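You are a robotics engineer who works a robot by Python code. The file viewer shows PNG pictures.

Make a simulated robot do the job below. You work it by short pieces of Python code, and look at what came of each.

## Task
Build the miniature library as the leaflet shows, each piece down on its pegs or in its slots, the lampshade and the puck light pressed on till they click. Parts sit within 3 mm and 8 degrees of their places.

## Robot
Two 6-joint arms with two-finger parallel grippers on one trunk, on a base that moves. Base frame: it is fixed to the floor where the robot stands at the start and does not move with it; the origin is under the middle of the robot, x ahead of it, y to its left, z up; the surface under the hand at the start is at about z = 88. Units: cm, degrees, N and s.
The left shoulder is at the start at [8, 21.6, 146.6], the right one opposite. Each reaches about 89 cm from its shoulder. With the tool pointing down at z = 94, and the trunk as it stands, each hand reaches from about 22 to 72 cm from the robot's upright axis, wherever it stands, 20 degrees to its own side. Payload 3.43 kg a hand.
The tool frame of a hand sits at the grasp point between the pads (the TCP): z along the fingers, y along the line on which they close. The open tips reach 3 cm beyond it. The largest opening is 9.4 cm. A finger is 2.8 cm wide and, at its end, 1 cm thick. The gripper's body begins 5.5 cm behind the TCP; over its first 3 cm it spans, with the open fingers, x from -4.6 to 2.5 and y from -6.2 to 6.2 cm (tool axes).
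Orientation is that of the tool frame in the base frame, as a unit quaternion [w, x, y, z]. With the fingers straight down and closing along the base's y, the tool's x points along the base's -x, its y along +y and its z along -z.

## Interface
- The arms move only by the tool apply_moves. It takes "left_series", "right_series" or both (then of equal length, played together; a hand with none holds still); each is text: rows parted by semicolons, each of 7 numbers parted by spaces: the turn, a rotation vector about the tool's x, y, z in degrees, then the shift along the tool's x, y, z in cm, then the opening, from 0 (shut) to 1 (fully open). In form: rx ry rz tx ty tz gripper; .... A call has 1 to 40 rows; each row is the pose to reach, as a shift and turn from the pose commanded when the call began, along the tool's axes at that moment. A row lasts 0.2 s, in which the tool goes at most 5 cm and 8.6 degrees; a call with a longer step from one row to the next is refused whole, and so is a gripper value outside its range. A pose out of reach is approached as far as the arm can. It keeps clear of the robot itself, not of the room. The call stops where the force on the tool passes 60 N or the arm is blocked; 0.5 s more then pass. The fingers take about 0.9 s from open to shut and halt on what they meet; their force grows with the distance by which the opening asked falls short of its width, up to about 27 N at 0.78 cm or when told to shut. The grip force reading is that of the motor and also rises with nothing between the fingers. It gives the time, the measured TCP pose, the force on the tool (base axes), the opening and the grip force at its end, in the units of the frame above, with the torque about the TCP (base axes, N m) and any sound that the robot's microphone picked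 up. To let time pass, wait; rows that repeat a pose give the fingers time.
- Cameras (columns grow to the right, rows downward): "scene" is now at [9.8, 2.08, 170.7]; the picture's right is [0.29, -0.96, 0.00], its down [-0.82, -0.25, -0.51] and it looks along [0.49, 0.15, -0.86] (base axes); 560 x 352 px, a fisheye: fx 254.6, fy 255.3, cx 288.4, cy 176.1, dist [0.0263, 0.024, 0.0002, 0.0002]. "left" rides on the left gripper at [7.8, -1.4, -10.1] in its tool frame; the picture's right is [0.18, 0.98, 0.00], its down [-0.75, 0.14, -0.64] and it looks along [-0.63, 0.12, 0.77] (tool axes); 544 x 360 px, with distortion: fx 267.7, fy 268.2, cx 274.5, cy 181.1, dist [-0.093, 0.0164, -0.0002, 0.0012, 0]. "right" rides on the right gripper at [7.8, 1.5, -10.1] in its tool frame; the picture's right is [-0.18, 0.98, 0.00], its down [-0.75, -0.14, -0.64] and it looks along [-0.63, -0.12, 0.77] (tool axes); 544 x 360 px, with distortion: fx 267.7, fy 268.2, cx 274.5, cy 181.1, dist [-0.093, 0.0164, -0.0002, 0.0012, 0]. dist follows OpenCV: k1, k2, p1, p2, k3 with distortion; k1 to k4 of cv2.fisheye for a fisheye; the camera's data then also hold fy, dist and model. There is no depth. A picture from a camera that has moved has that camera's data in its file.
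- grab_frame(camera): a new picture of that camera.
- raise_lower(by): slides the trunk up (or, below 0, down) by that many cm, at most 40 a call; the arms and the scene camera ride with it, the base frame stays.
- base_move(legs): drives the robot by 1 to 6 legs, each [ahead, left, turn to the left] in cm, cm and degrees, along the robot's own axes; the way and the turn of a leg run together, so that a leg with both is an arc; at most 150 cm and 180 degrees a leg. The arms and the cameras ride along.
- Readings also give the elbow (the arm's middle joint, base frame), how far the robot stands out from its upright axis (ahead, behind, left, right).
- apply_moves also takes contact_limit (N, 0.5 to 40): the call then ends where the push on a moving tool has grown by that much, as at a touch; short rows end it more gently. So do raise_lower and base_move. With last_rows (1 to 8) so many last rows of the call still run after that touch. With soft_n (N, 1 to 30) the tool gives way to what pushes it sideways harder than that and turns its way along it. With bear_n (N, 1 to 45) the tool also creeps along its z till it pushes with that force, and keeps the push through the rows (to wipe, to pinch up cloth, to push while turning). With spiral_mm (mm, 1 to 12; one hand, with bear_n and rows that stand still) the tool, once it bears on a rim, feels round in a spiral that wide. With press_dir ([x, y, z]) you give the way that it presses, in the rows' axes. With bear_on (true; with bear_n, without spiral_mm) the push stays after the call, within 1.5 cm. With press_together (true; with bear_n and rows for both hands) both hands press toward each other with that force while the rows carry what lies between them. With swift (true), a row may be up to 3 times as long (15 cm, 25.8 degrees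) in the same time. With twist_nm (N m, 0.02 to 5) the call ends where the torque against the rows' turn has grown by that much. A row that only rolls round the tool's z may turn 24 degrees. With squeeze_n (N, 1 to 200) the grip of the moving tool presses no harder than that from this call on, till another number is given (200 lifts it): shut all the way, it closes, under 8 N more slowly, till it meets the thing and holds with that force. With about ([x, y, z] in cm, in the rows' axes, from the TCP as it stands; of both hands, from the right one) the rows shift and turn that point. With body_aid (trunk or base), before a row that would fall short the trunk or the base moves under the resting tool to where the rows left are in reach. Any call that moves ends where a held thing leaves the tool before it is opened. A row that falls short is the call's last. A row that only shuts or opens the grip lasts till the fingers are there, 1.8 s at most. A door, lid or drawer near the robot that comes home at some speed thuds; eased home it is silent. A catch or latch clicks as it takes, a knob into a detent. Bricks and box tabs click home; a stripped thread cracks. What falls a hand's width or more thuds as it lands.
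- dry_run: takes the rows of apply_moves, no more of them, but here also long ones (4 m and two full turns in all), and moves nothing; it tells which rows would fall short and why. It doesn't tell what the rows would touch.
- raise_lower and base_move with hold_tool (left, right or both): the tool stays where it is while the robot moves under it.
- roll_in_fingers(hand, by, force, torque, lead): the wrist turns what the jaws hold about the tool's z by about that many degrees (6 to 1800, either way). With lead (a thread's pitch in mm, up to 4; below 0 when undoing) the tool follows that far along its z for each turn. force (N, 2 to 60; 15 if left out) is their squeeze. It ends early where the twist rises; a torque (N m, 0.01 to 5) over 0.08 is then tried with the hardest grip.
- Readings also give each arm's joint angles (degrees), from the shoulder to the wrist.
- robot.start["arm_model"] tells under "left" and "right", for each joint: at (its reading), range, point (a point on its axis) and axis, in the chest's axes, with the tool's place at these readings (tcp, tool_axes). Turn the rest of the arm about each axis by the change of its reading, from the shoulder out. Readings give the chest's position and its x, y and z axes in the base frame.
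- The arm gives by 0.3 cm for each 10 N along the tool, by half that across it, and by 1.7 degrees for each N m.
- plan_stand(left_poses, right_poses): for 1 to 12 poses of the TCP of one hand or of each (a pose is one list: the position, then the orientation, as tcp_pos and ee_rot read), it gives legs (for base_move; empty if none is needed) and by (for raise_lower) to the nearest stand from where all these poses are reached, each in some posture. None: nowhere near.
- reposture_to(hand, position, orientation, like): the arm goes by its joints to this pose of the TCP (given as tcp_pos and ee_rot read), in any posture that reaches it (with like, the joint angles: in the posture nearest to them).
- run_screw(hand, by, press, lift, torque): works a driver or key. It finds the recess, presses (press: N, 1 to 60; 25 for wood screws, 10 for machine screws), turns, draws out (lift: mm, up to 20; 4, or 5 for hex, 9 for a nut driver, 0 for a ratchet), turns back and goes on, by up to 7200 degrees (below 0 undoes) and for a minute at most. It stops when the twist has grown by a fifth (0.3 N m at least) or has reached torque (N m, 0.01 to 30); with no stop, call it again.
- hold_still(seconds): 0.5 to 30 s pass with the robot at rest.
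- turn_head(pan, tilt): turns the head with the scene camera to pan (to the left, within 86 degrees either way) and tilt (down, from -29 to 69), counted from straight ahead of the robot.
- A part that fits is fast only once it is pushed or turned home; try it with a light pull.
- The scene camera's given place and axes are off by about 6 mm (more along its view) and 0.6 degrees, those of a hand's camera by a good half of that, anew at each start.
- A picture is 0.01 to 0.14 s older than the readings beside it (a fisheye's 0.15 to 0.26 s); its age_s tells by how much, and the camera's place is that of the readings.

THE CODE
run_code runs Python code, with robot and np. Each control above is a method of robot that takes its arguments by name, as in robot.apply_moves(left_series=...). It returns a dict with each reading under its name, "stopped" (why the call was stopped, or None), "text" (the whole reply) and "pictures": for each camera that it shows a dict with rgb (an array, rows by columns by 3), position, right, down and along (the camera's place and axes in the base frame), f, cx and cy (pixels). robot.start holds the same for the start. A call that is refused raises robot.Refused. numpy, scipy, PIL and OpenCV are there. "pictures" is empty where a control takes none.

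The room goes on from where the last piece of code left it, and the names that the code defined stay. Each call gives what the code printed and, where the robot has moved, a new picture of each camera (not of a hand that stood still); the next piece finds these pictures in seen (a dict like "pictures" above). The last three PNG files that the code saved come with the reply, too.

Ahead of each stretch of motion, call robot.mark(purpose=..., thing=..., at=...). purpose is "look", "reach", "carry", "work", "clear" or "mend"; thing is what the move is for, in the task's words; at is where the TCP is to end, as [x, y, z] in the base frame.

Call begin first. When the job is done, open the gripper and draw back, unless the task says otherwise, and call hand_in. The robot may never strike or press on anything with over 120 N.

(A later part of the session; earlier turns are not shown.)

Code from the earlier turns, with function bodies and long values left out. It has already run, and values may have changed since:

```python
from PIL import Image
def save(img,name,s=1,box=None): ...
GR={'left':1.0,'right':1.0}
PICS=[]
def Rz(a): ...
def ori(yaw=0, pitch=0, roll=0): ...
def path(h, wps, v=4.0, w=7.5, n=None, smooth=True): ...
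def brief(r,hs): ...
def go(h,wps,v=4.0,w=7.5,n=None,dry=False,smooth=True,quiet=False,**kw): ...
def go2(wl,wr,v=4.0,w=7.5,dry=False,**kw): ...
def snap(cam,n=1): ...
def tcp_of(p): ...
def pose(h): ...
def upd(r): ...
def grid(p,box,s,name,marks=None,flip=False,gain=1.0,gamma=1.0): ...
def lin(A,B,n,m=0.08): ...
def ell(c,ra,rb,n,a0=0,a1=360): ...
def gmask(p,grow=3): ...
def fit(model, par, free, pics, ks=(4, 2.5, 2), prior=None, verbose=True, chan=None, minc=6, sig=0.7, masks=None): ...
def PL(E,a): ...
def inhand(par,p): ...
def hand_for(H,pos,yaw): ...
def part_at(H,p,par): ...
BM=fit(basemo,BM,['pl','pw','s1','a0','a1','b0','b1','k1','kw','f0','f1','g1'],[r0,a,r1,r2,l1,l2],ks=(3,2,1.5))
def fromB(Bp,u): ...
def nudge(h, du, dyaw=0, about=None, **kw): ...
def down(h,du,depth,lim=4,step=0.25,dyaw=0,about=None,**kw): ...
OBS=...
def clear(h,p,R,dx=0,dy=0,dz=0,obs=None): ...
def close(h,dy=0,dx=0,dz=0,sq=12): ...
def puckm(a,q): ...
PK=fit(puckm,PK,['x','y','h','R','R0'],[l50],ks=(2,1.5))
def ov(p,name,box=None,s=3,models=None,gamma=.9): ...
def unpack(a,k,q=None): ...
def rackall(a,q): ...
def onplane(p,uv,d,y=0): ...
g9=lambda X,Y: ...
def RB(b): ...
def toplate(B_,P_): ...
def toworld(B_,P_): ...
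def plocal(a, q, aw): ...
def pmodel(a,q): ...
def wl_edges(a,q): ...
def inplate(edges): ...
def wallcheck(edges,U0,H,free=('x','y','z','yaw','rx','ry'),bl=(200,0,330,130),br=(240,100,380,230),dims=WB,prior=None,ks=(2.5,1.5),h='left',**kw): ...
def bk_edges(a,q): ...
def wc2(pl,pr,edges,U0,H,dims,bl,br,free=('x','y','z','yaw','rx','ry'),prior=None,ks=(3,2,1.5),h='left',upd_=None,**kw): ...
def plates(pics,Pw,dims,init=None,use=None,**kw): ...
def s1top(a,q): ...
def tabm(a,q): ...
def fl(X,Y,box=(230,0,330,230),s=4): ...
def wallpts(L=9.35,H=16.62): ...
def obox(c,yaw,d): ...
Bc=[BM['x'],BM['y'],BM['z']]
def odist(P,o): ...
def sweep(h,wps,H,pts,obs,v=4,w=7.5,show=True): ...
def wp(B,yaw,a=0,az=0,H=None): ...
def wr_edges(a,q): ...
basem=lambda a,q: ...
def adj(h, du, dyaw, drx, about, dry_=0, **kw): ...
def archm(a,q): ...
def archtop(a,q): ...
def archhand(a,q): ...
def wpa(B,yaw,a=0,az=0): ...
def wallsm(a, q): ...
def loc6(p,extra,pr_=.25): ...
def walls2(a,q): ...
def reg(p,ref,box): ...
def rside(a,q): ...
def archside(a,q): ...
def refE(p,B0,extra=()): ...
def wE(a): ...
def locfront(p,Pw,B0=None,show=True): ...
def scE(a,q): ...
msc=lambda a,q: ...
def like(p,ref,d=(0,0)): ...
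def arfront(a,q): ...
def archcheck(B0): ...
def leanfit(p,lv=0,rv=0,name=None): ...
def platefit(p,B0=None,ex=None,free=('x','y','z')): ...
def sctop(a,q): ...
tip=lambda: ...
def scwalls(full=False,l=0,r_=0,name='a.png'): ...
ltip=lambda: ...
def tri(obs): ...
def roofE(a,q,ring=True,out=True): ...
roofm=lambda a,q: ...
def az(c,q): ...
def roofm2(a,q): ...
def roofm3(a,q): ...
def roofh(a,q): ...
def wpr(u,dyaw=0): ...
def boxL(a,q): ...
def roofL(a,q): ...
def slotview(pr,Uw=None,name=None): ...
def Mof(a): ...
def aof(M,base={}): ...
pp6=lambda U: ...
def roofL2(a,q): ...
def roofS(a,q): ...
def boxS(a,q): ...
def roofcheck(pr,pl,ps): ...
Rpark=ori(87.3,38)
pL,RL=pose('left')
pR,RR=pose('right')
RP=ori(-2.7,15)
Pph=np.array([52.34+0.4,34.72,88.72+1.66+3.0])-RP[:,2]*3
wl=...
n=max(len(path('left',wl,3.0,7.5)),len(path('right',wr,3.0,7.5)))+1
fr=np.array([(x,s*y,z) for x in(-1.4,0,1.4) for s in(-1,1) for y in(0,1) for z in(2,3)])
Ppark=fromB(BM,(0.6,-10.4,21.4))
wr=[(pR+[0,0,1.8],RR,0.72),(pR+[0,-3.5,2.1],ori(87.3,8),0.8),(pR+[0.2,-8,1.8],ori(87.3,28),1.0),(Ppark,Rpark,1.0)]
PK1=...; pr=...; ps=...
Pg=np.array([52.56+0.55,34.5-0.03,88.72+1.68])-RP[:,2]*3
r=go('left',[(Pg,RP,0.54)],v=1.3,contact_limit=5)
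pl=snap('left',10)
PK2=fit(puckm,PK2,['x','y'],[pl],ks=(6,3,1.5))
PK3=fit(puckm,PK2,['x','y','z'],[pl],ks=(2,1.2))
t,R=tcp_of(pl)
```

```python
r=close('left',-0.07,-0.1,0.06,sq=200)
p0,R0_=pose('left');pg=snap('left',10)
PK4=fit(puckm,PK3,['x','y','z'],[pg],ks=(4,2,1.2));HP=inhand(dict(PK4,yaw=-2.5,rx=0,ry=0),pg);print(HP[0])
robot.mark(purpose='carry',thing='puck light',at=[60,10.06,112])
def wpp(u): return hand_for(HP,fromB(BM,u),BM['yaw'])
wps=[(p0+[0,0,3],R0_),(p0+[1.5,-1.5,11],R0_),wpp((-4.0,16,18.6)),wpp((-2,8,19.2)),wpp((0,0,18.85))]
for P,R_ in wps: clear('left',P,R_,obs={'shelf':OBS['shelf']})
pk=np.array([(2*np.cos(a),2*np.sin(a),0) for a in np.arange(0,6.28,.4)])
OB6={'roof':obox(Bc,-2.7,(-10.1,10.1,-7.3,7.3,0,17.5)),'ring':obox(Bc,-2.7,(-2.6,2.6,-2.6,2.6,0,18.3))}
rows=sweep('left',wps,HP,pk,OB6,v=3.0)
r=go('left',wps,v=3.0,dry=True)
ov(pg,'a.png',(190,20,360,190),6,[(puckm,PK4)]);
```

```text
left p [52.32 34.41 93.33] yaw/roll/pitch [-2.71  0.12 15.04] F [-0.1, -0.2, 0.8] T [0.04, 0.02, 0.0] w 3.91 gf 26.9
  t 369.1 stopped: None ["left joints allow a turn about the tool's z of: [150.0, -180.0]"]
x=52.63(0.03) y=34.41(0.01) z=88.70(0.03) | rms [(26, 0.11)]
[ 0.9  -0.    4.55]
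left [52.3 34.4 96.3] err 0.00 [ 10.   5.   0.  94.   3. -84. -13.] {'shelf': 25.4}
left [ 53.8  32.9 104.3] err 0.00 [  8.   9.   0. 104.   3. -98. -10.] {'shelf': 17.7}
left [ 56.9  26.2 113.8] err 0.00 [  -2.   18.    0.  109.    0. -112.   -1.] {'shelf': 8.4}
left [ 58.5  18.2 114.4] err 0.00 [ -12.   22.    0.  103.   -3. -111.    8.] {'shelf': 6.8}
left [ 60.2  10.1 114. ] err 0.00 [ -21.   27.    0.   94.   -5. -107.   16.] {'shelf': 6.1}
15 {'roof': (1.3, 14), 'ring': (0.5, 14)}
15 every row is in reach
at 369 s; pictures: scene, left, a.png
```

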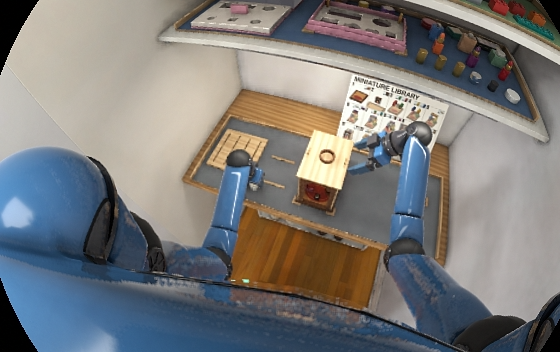

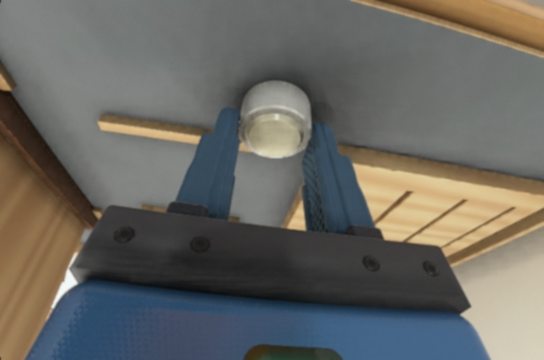

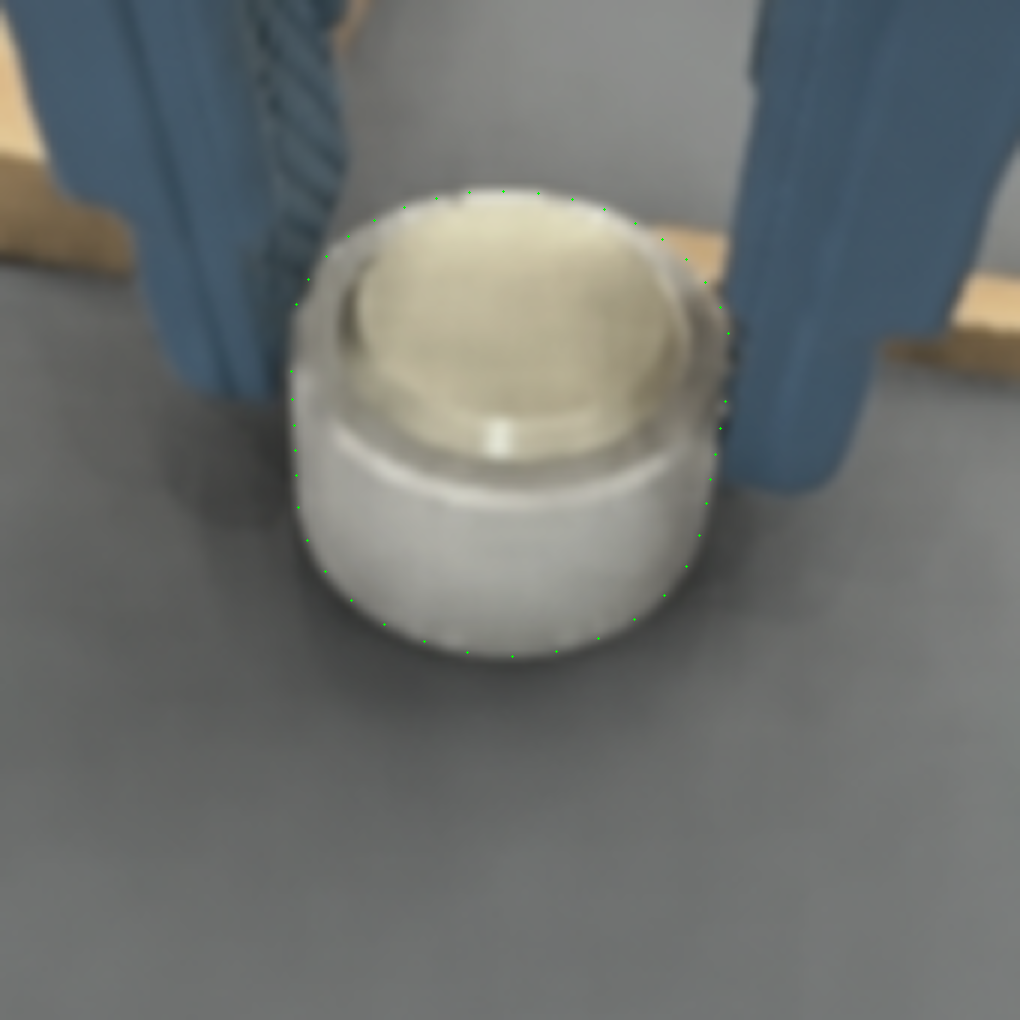

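```python
wps=[(p0+[0,0,3],R0_),(p0+[1.5,-1.5,11],R0_),wpp((-4.0,16,18.7)),wpp((-2,8,19.4)),wpp((-0.4,2.0,19.3)),wpp((0,0,19.0))]
r=go('left',wps,v=3.0)
pr=snap('right',10);pl=snap('left',10);print(pr['id'],pl['id'])
grid(pl,(150,0,400,230),4.5,'a.png',flip=True,gamma=1.2);grid(pr,(220,110,370,230),8,'b.png',flip=True,gamma=1.2);
```

```text
left p [ 59.76   9.95 114.33] yaw/roll/pitch [-2.66  0.17 15.08] F [-0.4, 0.2, -0.3] T [0.03, 0.0, -0.01] w 3.91 gf 27.3
  t 372.6 stopped: None ["left joints allow a turn about the tool's z of: [180.0, -150.0]"]
258 259
at 373 s; pictures: scene, left, a.png, b.png
```

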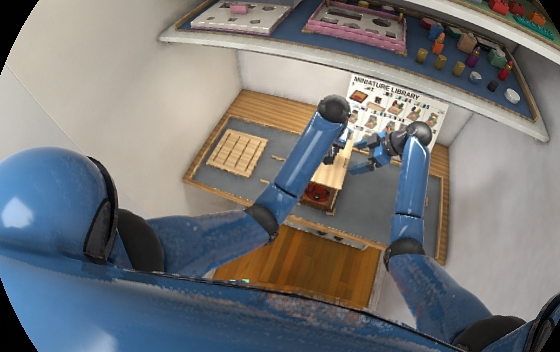

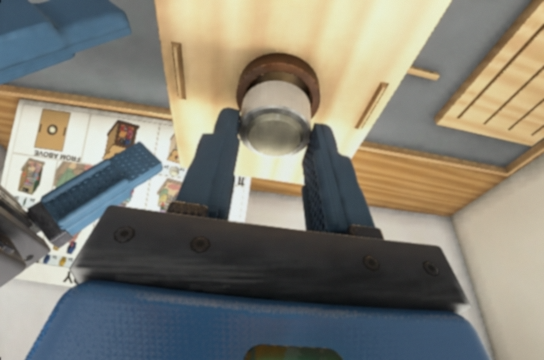

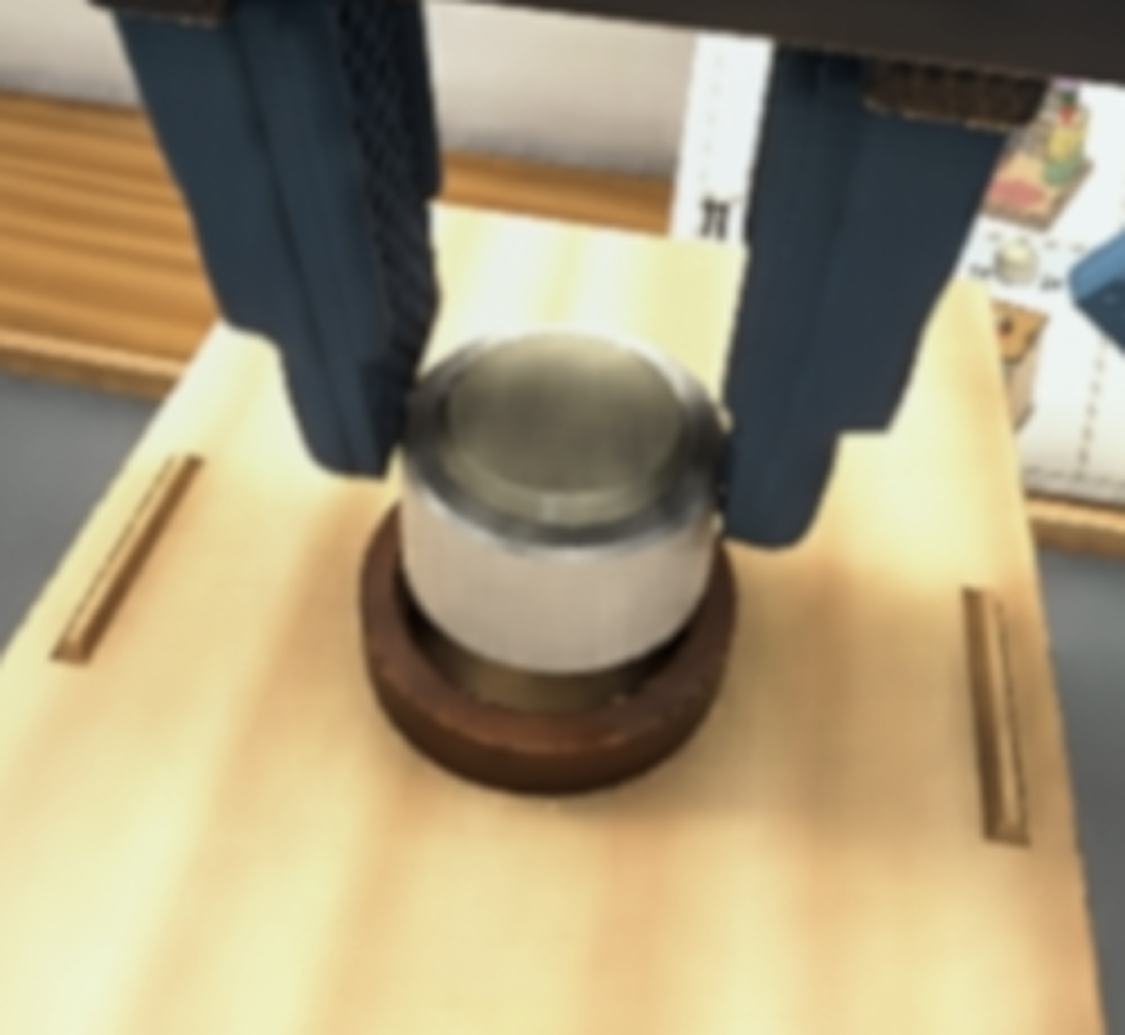

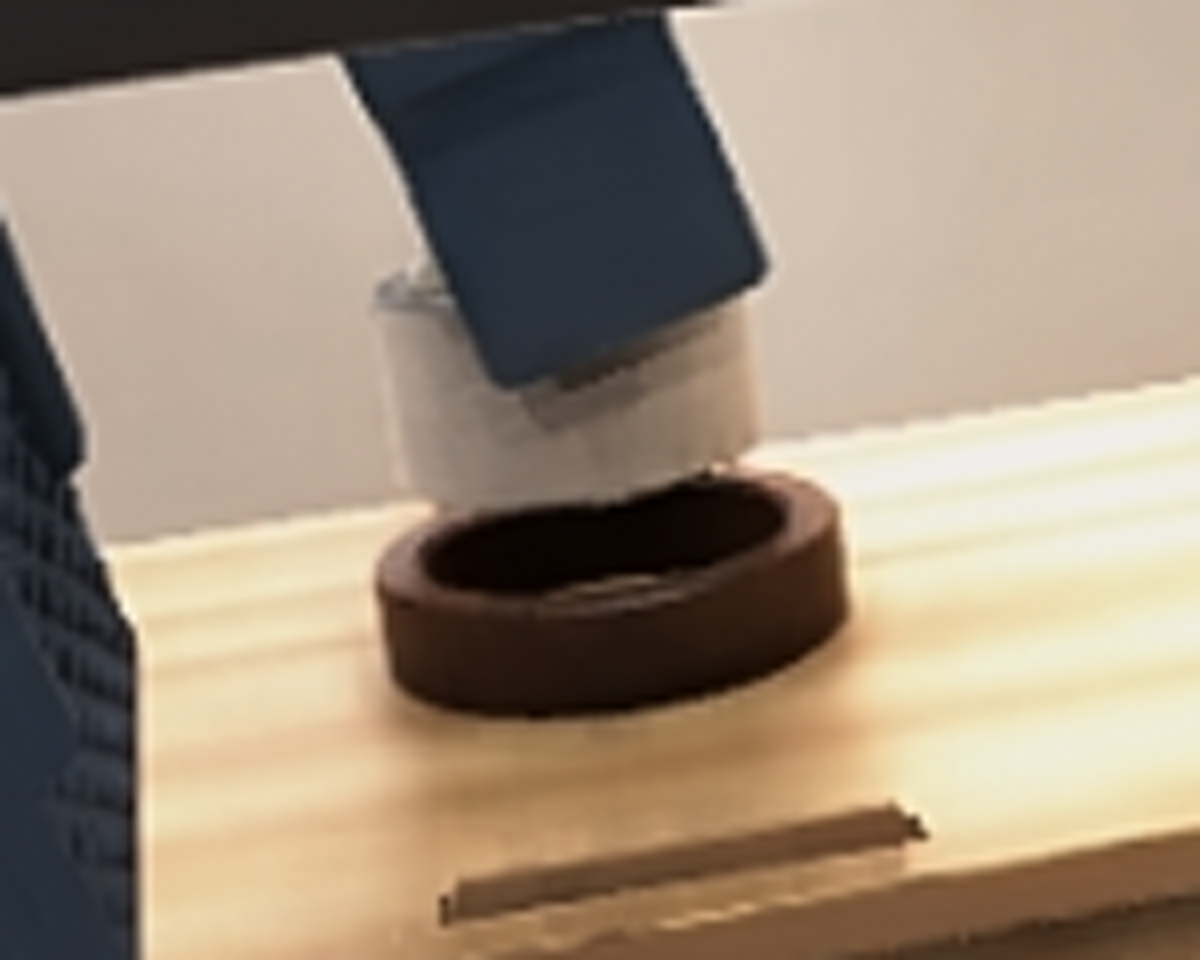

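```python
RO,RI,RH=2.6,2.03,1.14
def ringm(a,q):
    o=(np.linalg.inv(Mof(a))@np.r_[q['position'],1])[:3];an=np.degrees(np.arctan2(o[1],o[0]));D=np.hypot(*o[:2]);t=np.degrees(np.arccos(RO/D))
    E=[ell((0,0,0),RO,RO,30,an-t+8,an+t-8)]
    for s in(-1,1):
        e=np.array([np.cos(np.radians(an+s*t)),np.sin(np.radians(an+s*t)),0])*RO;E.append(lin(e+[0,0,.15],e+[0,0,RH-.15],6,0))
        E.append(ell((0,0,RH),RO,RO,5,an+s*(t+4),an+s*(t+24)))
    if q['cam']=='left': E+=[lin((-3.5,7.3,0),(4,7.3,0),16,0),lin((-3.5,-7.3,0),(8,-7.3,0),20,0),lin((10.07,-1.5,0),(10.07,3,0),10,0)]
    else: E+=[lin((-10.07,-7.3,-.5),(-9.4,-7.3,-.5),2,0),lin((-10.07,-7,0),(-10.07,-1,0),8,0),lin((-10.07,-7.3,-.1),(-10.07,-7.3,-.4),2,0),lin((10.07,-7.3,-.1),(10.07,-7.3,-.4),2,0),lin((-5,7.3,0),(-3,7.3,0),4,0),lin((4.5,7.3,0),(9.5,7.3,0),10,0),lin((10.07,2,0),(10.07,7,0),6,0),lin((-9,-7.3,0),(9,-7.3,0),30,0)]
    return PL(np.vstack(E),a)
def puckE(a,q):
    o=(np.linalg.inv(Mof(a))@np.r_[q['position'],1])[:3];an=np.degrees(np.arctan2(o[1],o[0]));D=np.hypot(*o[:2]);R=a['R'];t=np.degrees(np.arccos(R/D))
    if q['cam']=='left': E=[ell((0,0,.1),R,R,24,an-68,an+68),ell((0,0,2.0),R,R,12,an+180-50,an+180+50)]
    else:
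        E=[ell((0,0,0),R-a['ch'],R-a['ch'],14,an-45,an+45)]
        for s in(-1,1):
            e=np.array([np.cos(np.radians(an+s*t)),np.sin(np.radians(an+s*t)),0])*R;E.append(lin(e+[0,0,.3],e+[0,0,1.75],12,0))
    return PL(np.vstack(E),a)
RINGS={};RI0={'left':dict(x=60.46,y=10.06,z=107.7,yaw=-2.7,rx=0,ry=0),'right':dict(x=60.46,y=10.06,z=107.7,yaw=-2.7,rx=0,ry=0)}
def puckcheck(pl,pr,first=False,U0=None):
    for p in(pl,pr):
        a=fit(ringm,RI0[p['cam']],['x','y','z']+(['yaw'] if first else []),[p],ks=(8,4,2) if first else (5,3,2),prior={'x':.3,'y':.3,'z':.3,'yaw':.5},minc=5,verbose=False,masks=[gmask(p,1)])
        a=fit(ringm,a,['x','y','z']+(['yaw','rx','ry'] if first else []),[p],ks=(1.5,1.2),prior={'x':.3,'y':.3,'z':.3,'yaw':.5,'rx':.25,'ry':.25},minc=5,masks=[gmask(p,1)]);RINGS[p['id']]=a
        if first: RI0[p['cam']]=a
    Pw=part_at(HP,pl,dict(R=2.0,ch=.1));U=aof(np.linalg.inv(Mof(RINGS[pl['id']]))@Mof(Pw),Pw);print('by hand',pp6(U));U.update(U0 or {})
    m=lambda a,q:puckE(aof(Mof(RINGS[q['id']])@Mof(a),a),q)
    U=fit(m,U,['x','y','z','ry','R','ch'],[pl,pr],ks=(3,2,1.2),prior={'x':.3,'y':.3,'z':.3,'ry':.7,'R':.03,'ch':.05},minc=3,masks=[gmask(pl,0),gmask(pr,1)])
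    Image.fromarray(np.hstack([ov(pl,None,(215,35,335,165),6,[(ringm,RINGS[pl['id']]),(m,U)],gamma=1),ov(pr,None,(250,128,338,206),10,[(ringm,RINGS[pr['id']]),(m,U)],gamma=1)])).save('a.png');return U
U=puckcheck(pl,pr,True)
ov(pr,'b.png',(120,60,460,220),4,[(ringm,RINGS[pr['id']])],gamma=1);
```

```text
x=60.27(0.01) y=10.03(0.00) z=107.52(0.01) yaw=-2.64(0.13) rx=-0.01(0.11) ry=0.06(0.10) | rms [(97, 0.12)]
x=60.32(0.01) y=10.06(0.03) z=107.67(0.01) yaw=-2.33(0.21) rx=0.15(0.08) ry=-0.04(0.10) | rms [(111, 0.3)]
by hand {'x': -0.19, 'y': -0.09, 'z': 2.18, 'yaw': 0.19, 'rx': 0.06, 'ry': -0.1}
x=-0.24(0.02) y=-0.10(0.01) z=2.06(0.02) ry=1.09(0.73) R=1.99(0.01) ch=0.12(0.05) | rms [(32, 0.19), (28, 0.25)]
at 373 s; pictures: a.png, b.png
```

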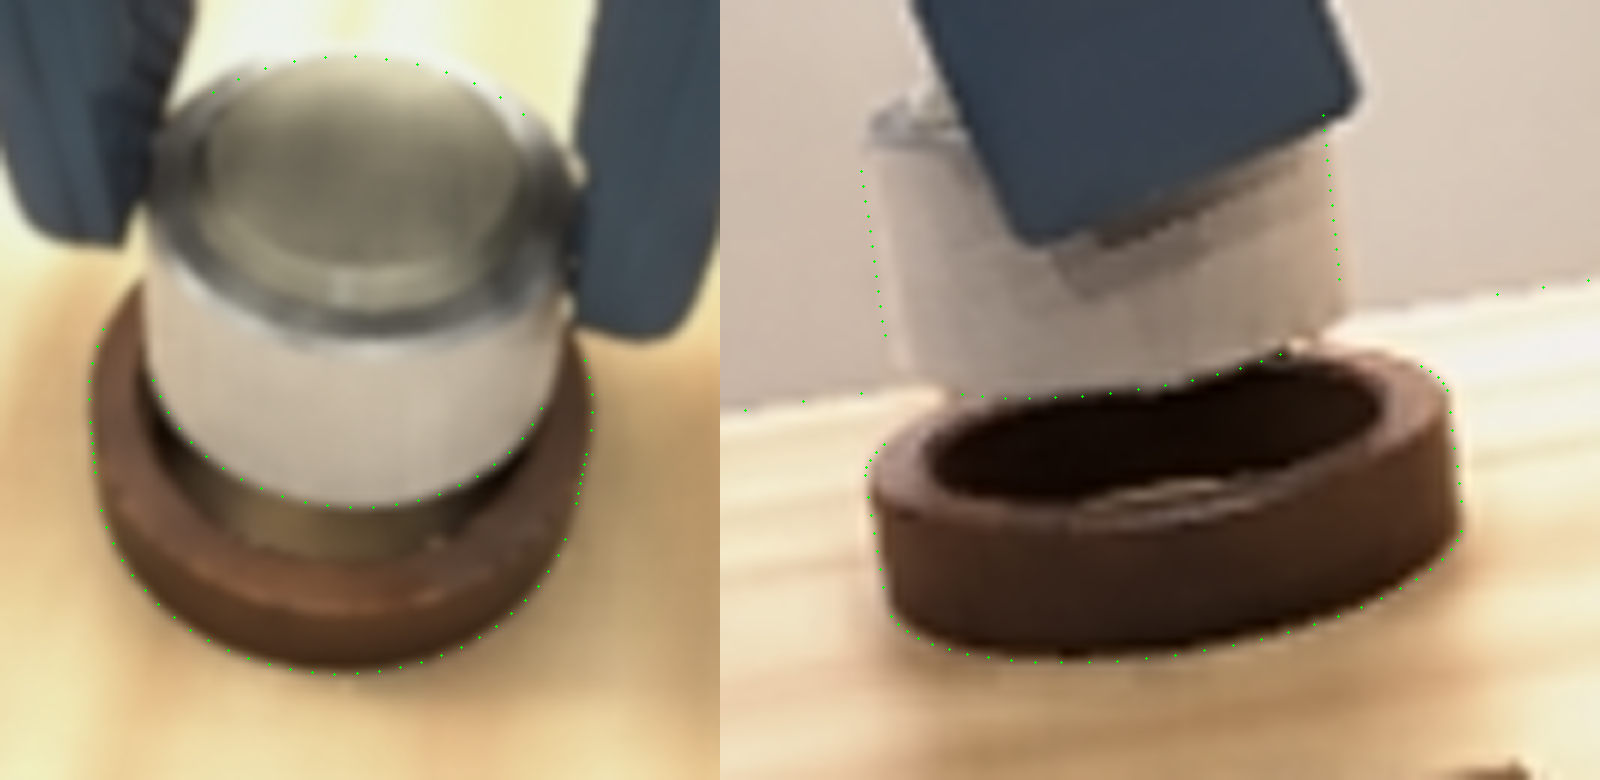

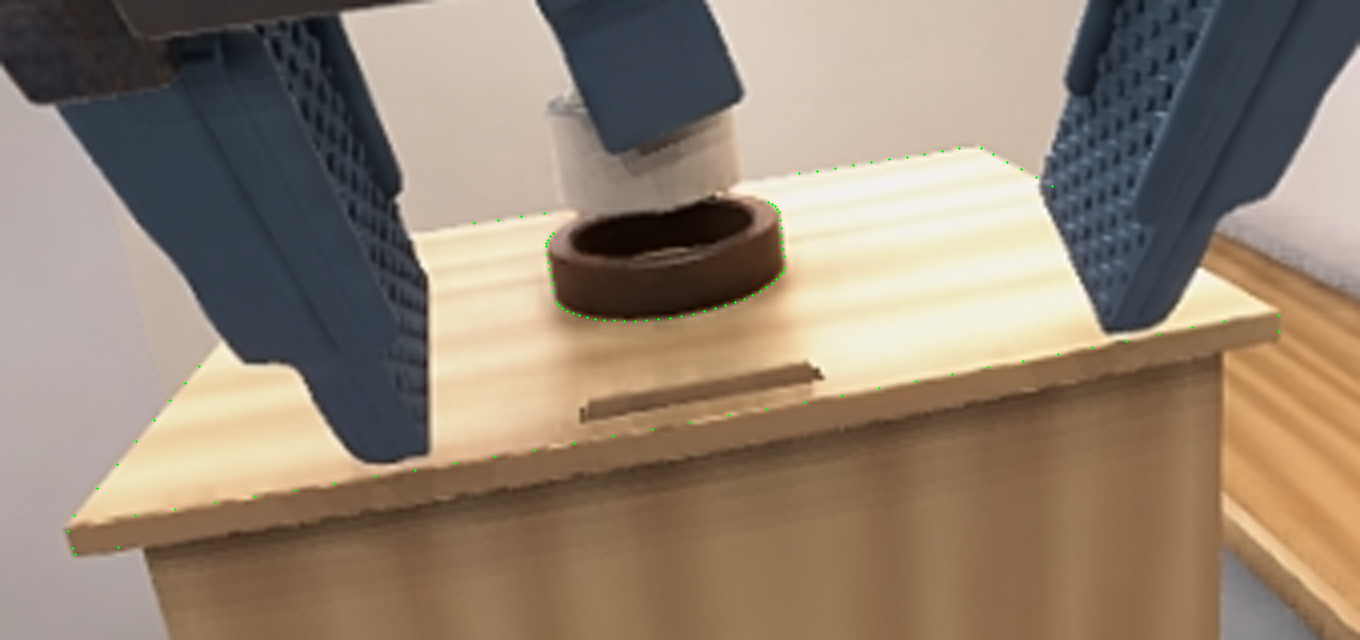

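```python
robot.mark(purpose='carry',thing='puck light',at=list(pose('left')[0]+[0.17,0.1,-2.1]))
r=nudge('left',(0.17,0.10,-0.68),v=0.4,contact_limit=3)
pr=snap('right',12);pl=snap('left',12);print(pr['id'],pl['id'])
U=puckcheck(pl,pr)
grid(pr,(255,135,335,195),16,'b.png',flip=True,gamma=1.6);
```

```text
left p [ 60.2   10.19 113.51] yaw/roll/pitch [-2.6   0.15 15.08] F [0.3, 0.2, 0.9] T [-0.02, 0.02, -0.03] w 3.91 gf 27.7
  t 373.5 stopped: None ["left joints allow a turn about the tool's z of: [180.0, -150.0]"]
260 261
x=60.48(0.01) y=10.09(0.00) z=107.49(0.01) | rms [(95, 0.14)]
x=60.33(0.01) y=10.05(0.03) z=107.67(0.01) | rms [(111, 0.34)]
by hand {'x': 0.03, 'y': 0.09, 'z': 1.39, 'yaw': 0.25, 'rx': 0.04, 'ry': -0.1}
x=0.04(0.02) y=0.09(0.01) z=1.21(0.02) ry=0.07(0.54) R=1.98(0.01) ch=0.30(0.07) | rms [(32, 0.23), (34, 0.61)]
at 373 s; pictures: scene, left, a.png, b.png
```

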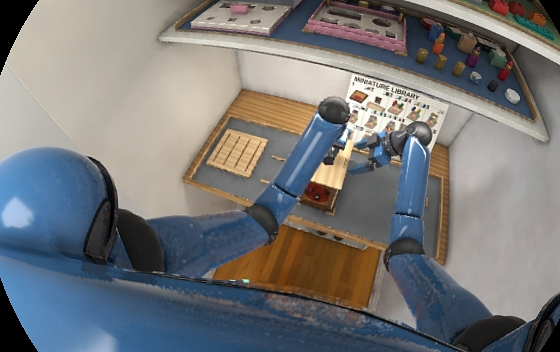

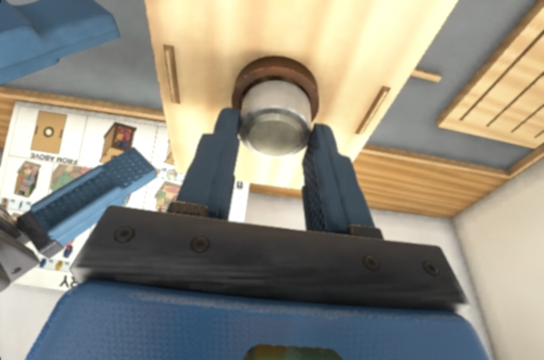

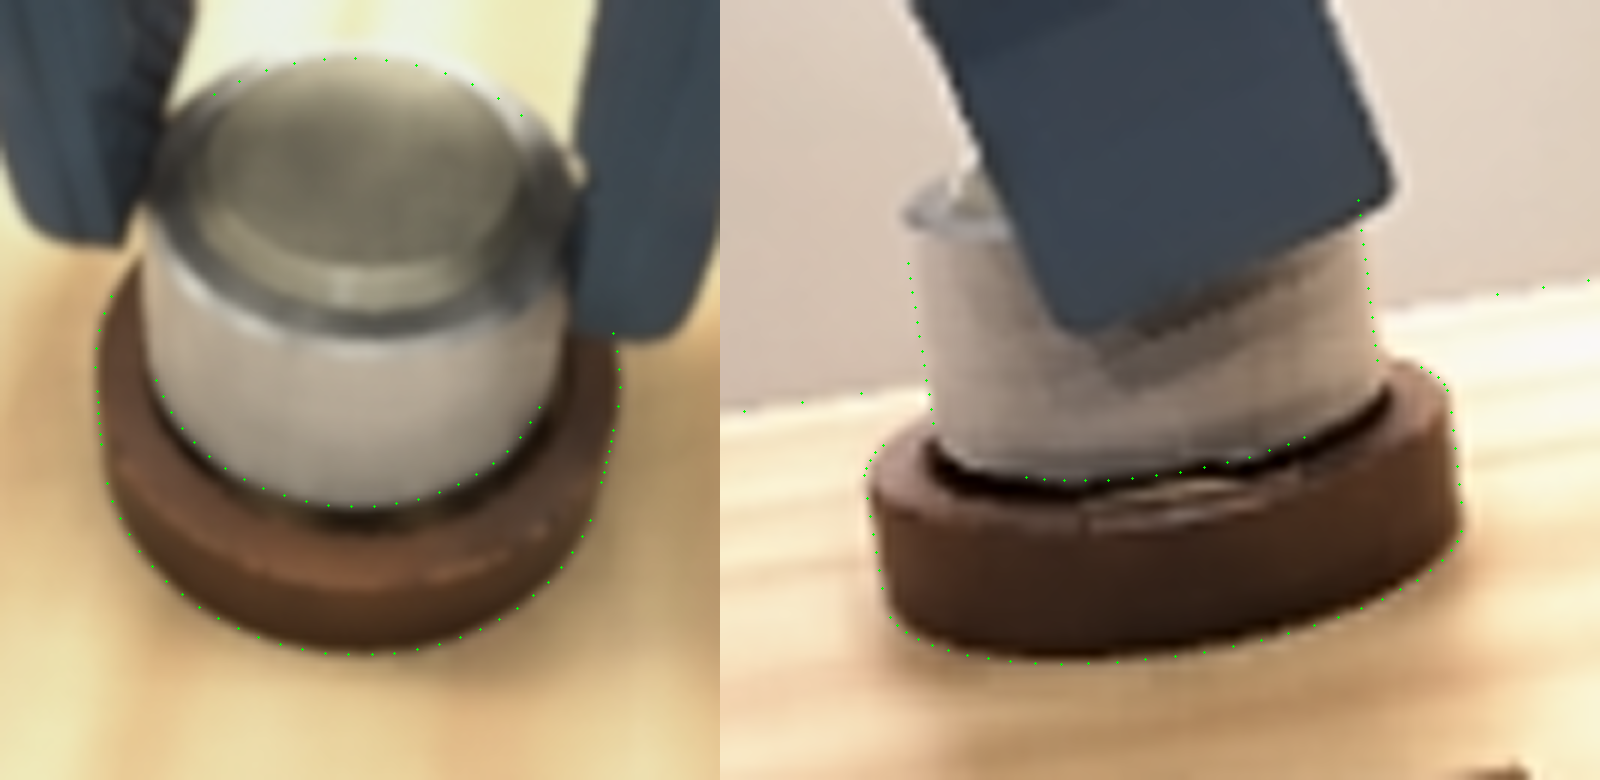

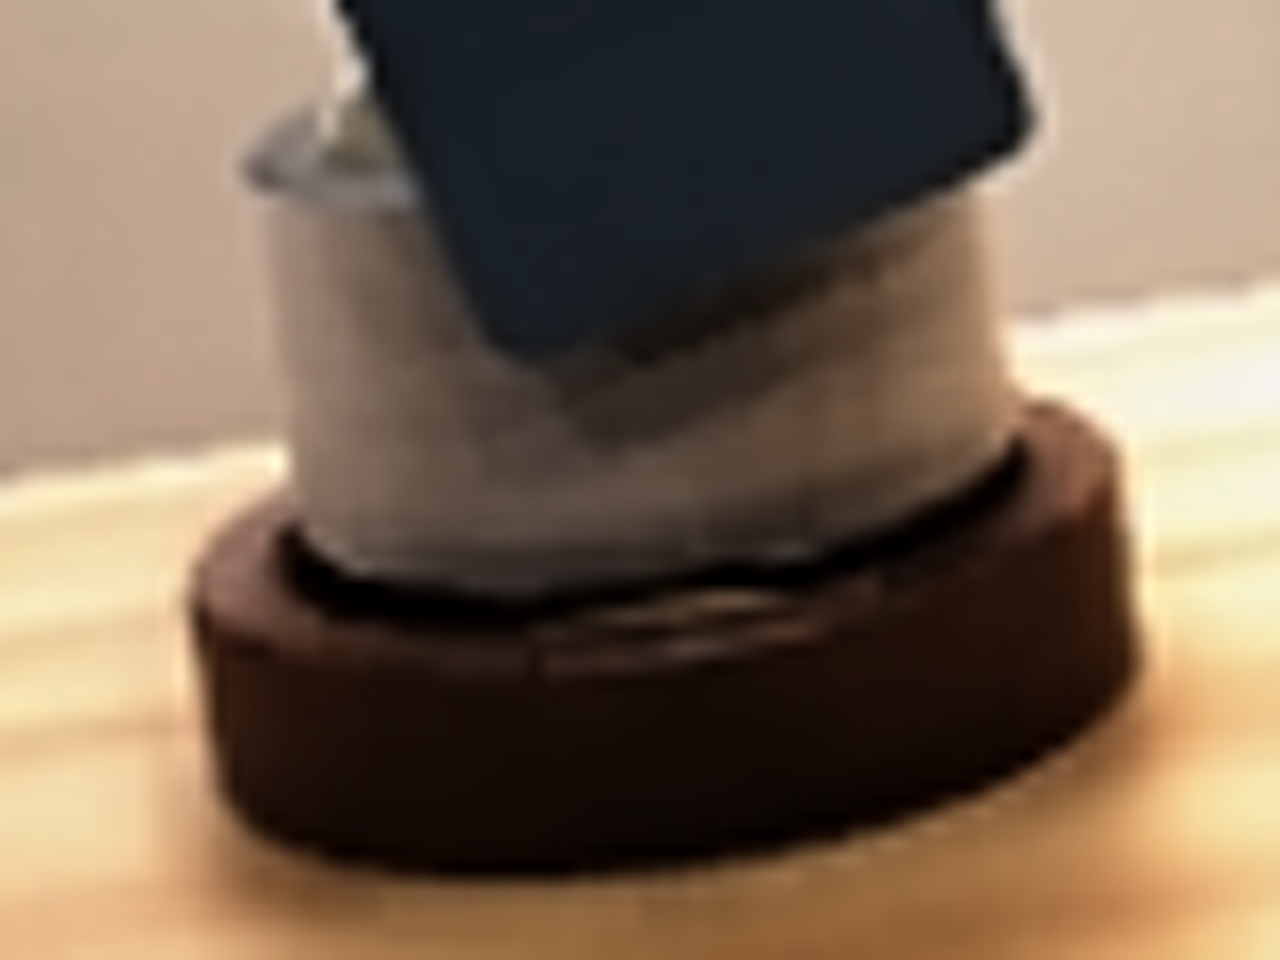

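```python
robot.mark(purpose='work',thing='puck light',at=list(pose('left')[0]-[0,0,1.3]))
z_a=pose('left')[0][2]
r=down('left',(-0.04,-0.08),1.6,lim=6,step=0.2)
pr=snap('right',12);pl=snap('left',12);print(pr['id'],pl['id'],pose('left')[0][2]-z_a)
def puckdepth(pl,pr):
    for p in(pl,pr):
        a=fit(ringm,RI0[p['cam']],['x','y','z'],[p],ks=(5,3,2,1.2),prior={'x':.3,'y':.3,'z':.3},minc=5,masks=[gmask(p,1)]);RINGS[p['id']]=a
    Pw=part_at(HP,pl,dict(R=2.0,ch=.1));U=aof(np.linalg.inv(Mof(RINGS[pl['id']]))@Mof(Pw),Pw);print('by hand',pp6(U))
    Image.fromarray(np.hstack([grid(pl,(215,35,335,165),6,None,flip=True),grid(pr,(250,128,338,206),10,None,flip=True,gamma=1.2)])).save('a.png');return U
U=puckdepth(pl,pr)
```

```text
left p [ 60.26  10.1  113.12] yaw/roll/pitch [-2.67  0.17 15.13] F [0.1, 0.5, -0.4] T [0.02, 0.01, 0.03] w 3.91 gf 27.5
  t 375.2 stopped: stopped in row 6 (left hand): the force on the tool changed by as much as was asked; the commanded pose now lies on the row's line, as far along as the tool got ["left joints allow a turn about the tool's z of: [180.0, -150.0]", "stopped in row 6 (left hand): the force on the tool changed by as much as was asked; the commanded pose now lies on the row's line, as far along as the tool got"]
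262 263 -0.38988377782989403
x=60.63(0.01) y=10.09(0.00) z=107.63(0.01) | rms [(92, 0.15)]
x=60.37(0.01) y=10.08(0.03) z=107.68(0.01) | rms [(111, 0.31)]
by hand {'x': -0.05, 'y': 0.0, 'z': 0.86, 'yaw': 0.18, 'rx': 0.06, 'ry': -0.15}
at 375 s; pictures: scene, left, a.png
```

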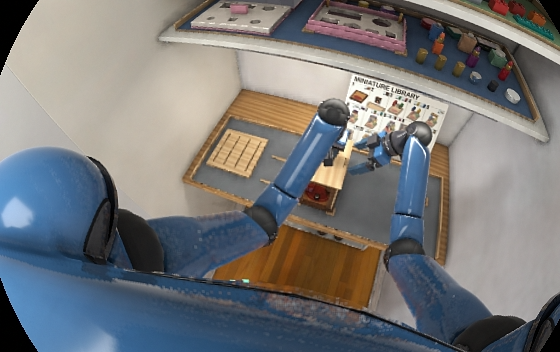

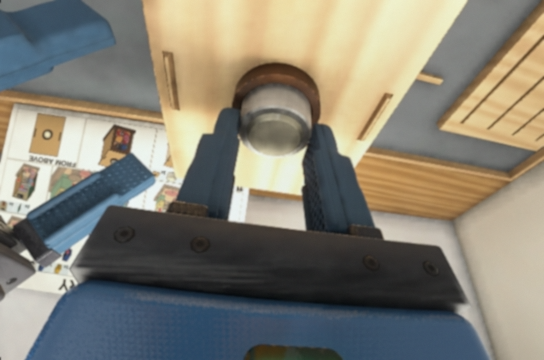

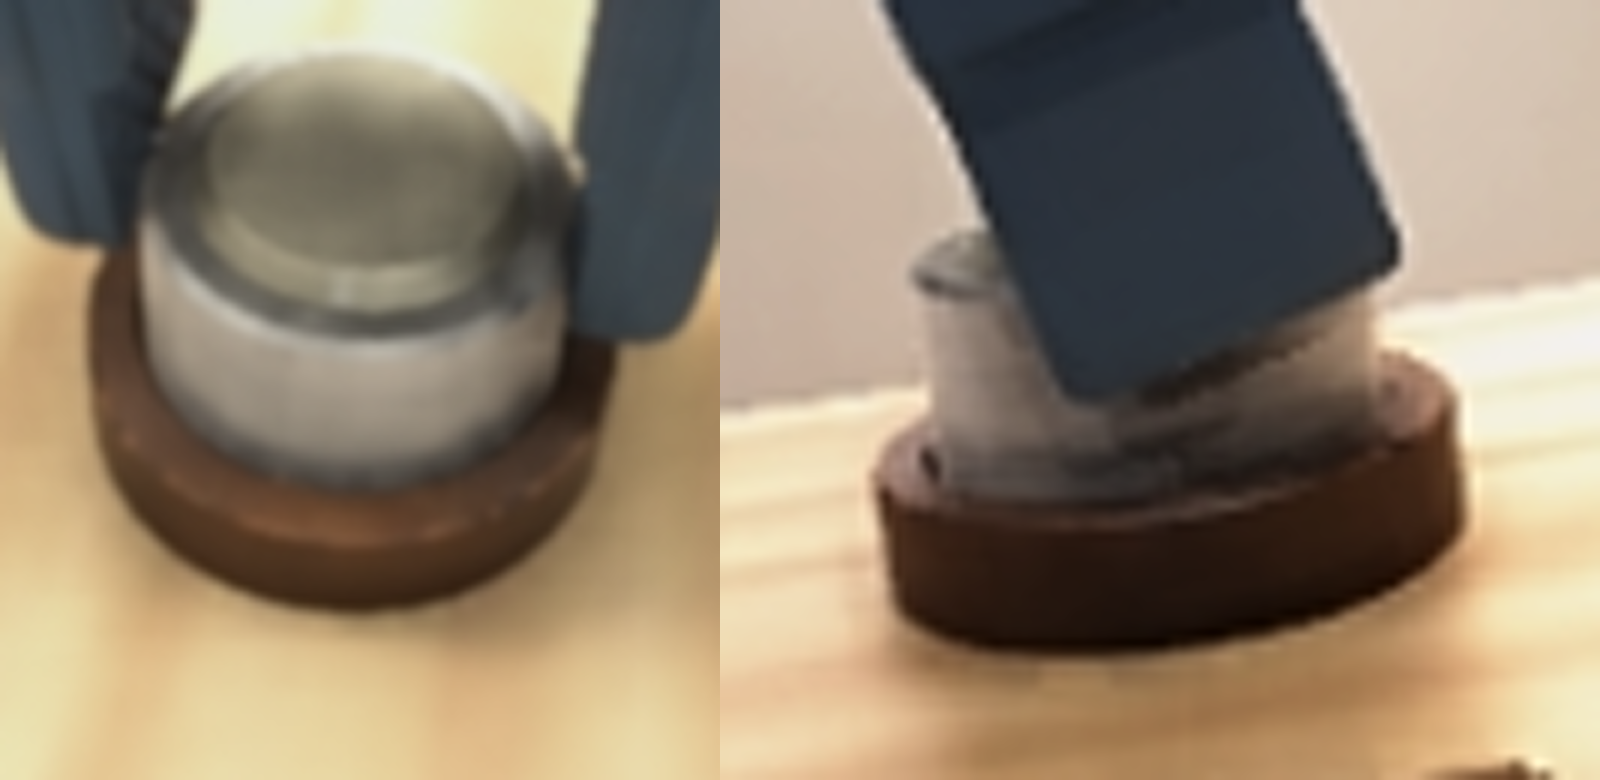

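```python
z_a=pose('left')[0][2]
r=down('left',(0,0),1.5,lim=20,step=0.2)
pr=snap('right',12);pl=snap('left',12);print(pr['id'],pl['id'],pose('left')[0][2]-z_a)
U=puckdepth(pl,pr)
```

```text
left p [ 60.23  10.23 112.35] yaw/roll/pitch [-2.67  0.1  15.43] F [-2.2, 0.7, 13.6] T [0.02, 0.05, -0.01] w 3.91 gf 26.5
  t 377.0 stopped: None ["left joints allow a turn about the tool's z of: [180.0, -150.0]", 'heard: snap']
264 265 -0.7688360086603296
x=60.62(0.01) y=10.21(0.01) z=107.61(0.01) | rms [(85, 0.13)]
x=60.38(0.01) y=10.10(0.03) z=107.73(0.01) | rms [(112, 0.31)]
by hand {'x': -0.05, 'y': 0.0, 'z': 0.11, 'yaw': 0.18, 'rx': -0.01, 'ry': -0.45}
at 377 s; pictures: scene, left, a.png
```

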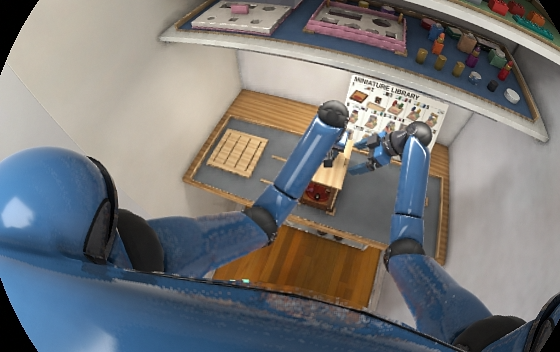

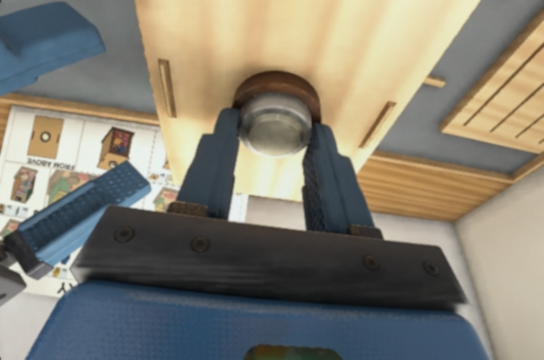

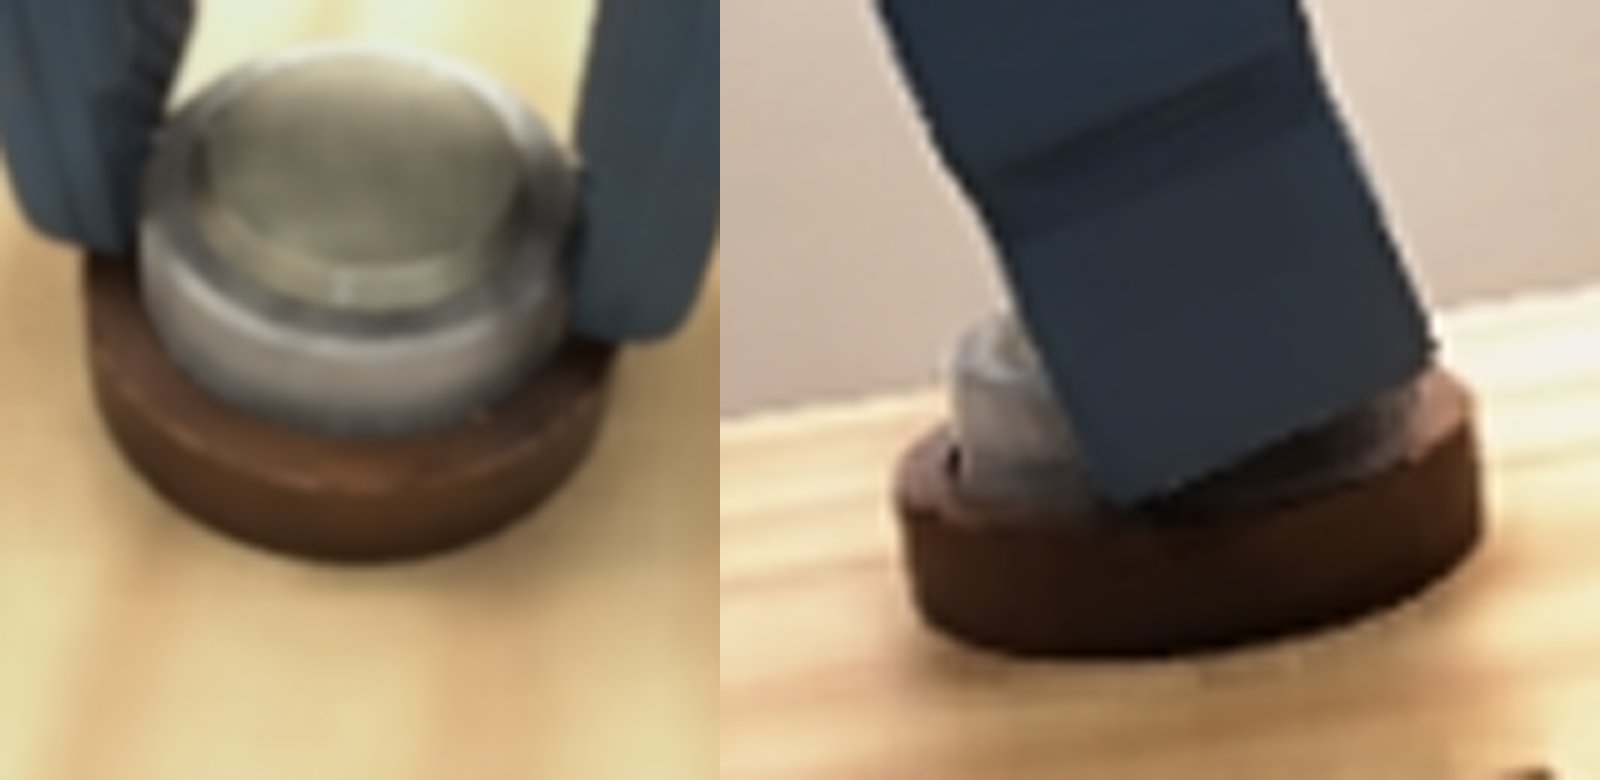

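```python
robot.mark(purpose='work',thing='puck light',at=list(pose('left')[0]+[0,0,0.25]))
z_a=pose('left')[0][2]
r=nudge('left',(0,0,0.92),v=0.25,smooth=False)
pr=snap('right',12);pl=snap('left',12);print(pr['id'],pl['id'],pose('left')[0][2]-z_a)
U=puckdepth(pl,pr)
Image.fromarray(np.vstack([grid(PICS[i],(120,70,460,150),4.5,None,flip=True) for i in(253,264,pr['id'])])).save('b.png')
```

```text
left p [ 60.42  10.09 112.74] yaw/roll/pitch [-2.63  0.13 14.94] F [-0.4, 0.1, -2.2] T [0.0, 0.04, -0.01] w 3.9 gf 26.6
  t 378.2 stopped: None ["left joints allow a turn about the tool's z of: [180.0, -150.0]"]
266 267 0.39342840861085904
x=60.27(0.02) y=9.83(0.01) z=107.43(0.01) | rms [(39, 0.23)]
x=60.43(0.02) y=9.07(0.05) z=108.06(0.02) | rms [(59, 0.48)]
by hand {'x': 0.44, 'y': 0.27, 'z': 0.69, 'yaw': 0.22, 'rx': 0.03, 'ry': 0.04}
at 378 s; pictures: scene, left, a.png, b.png
```

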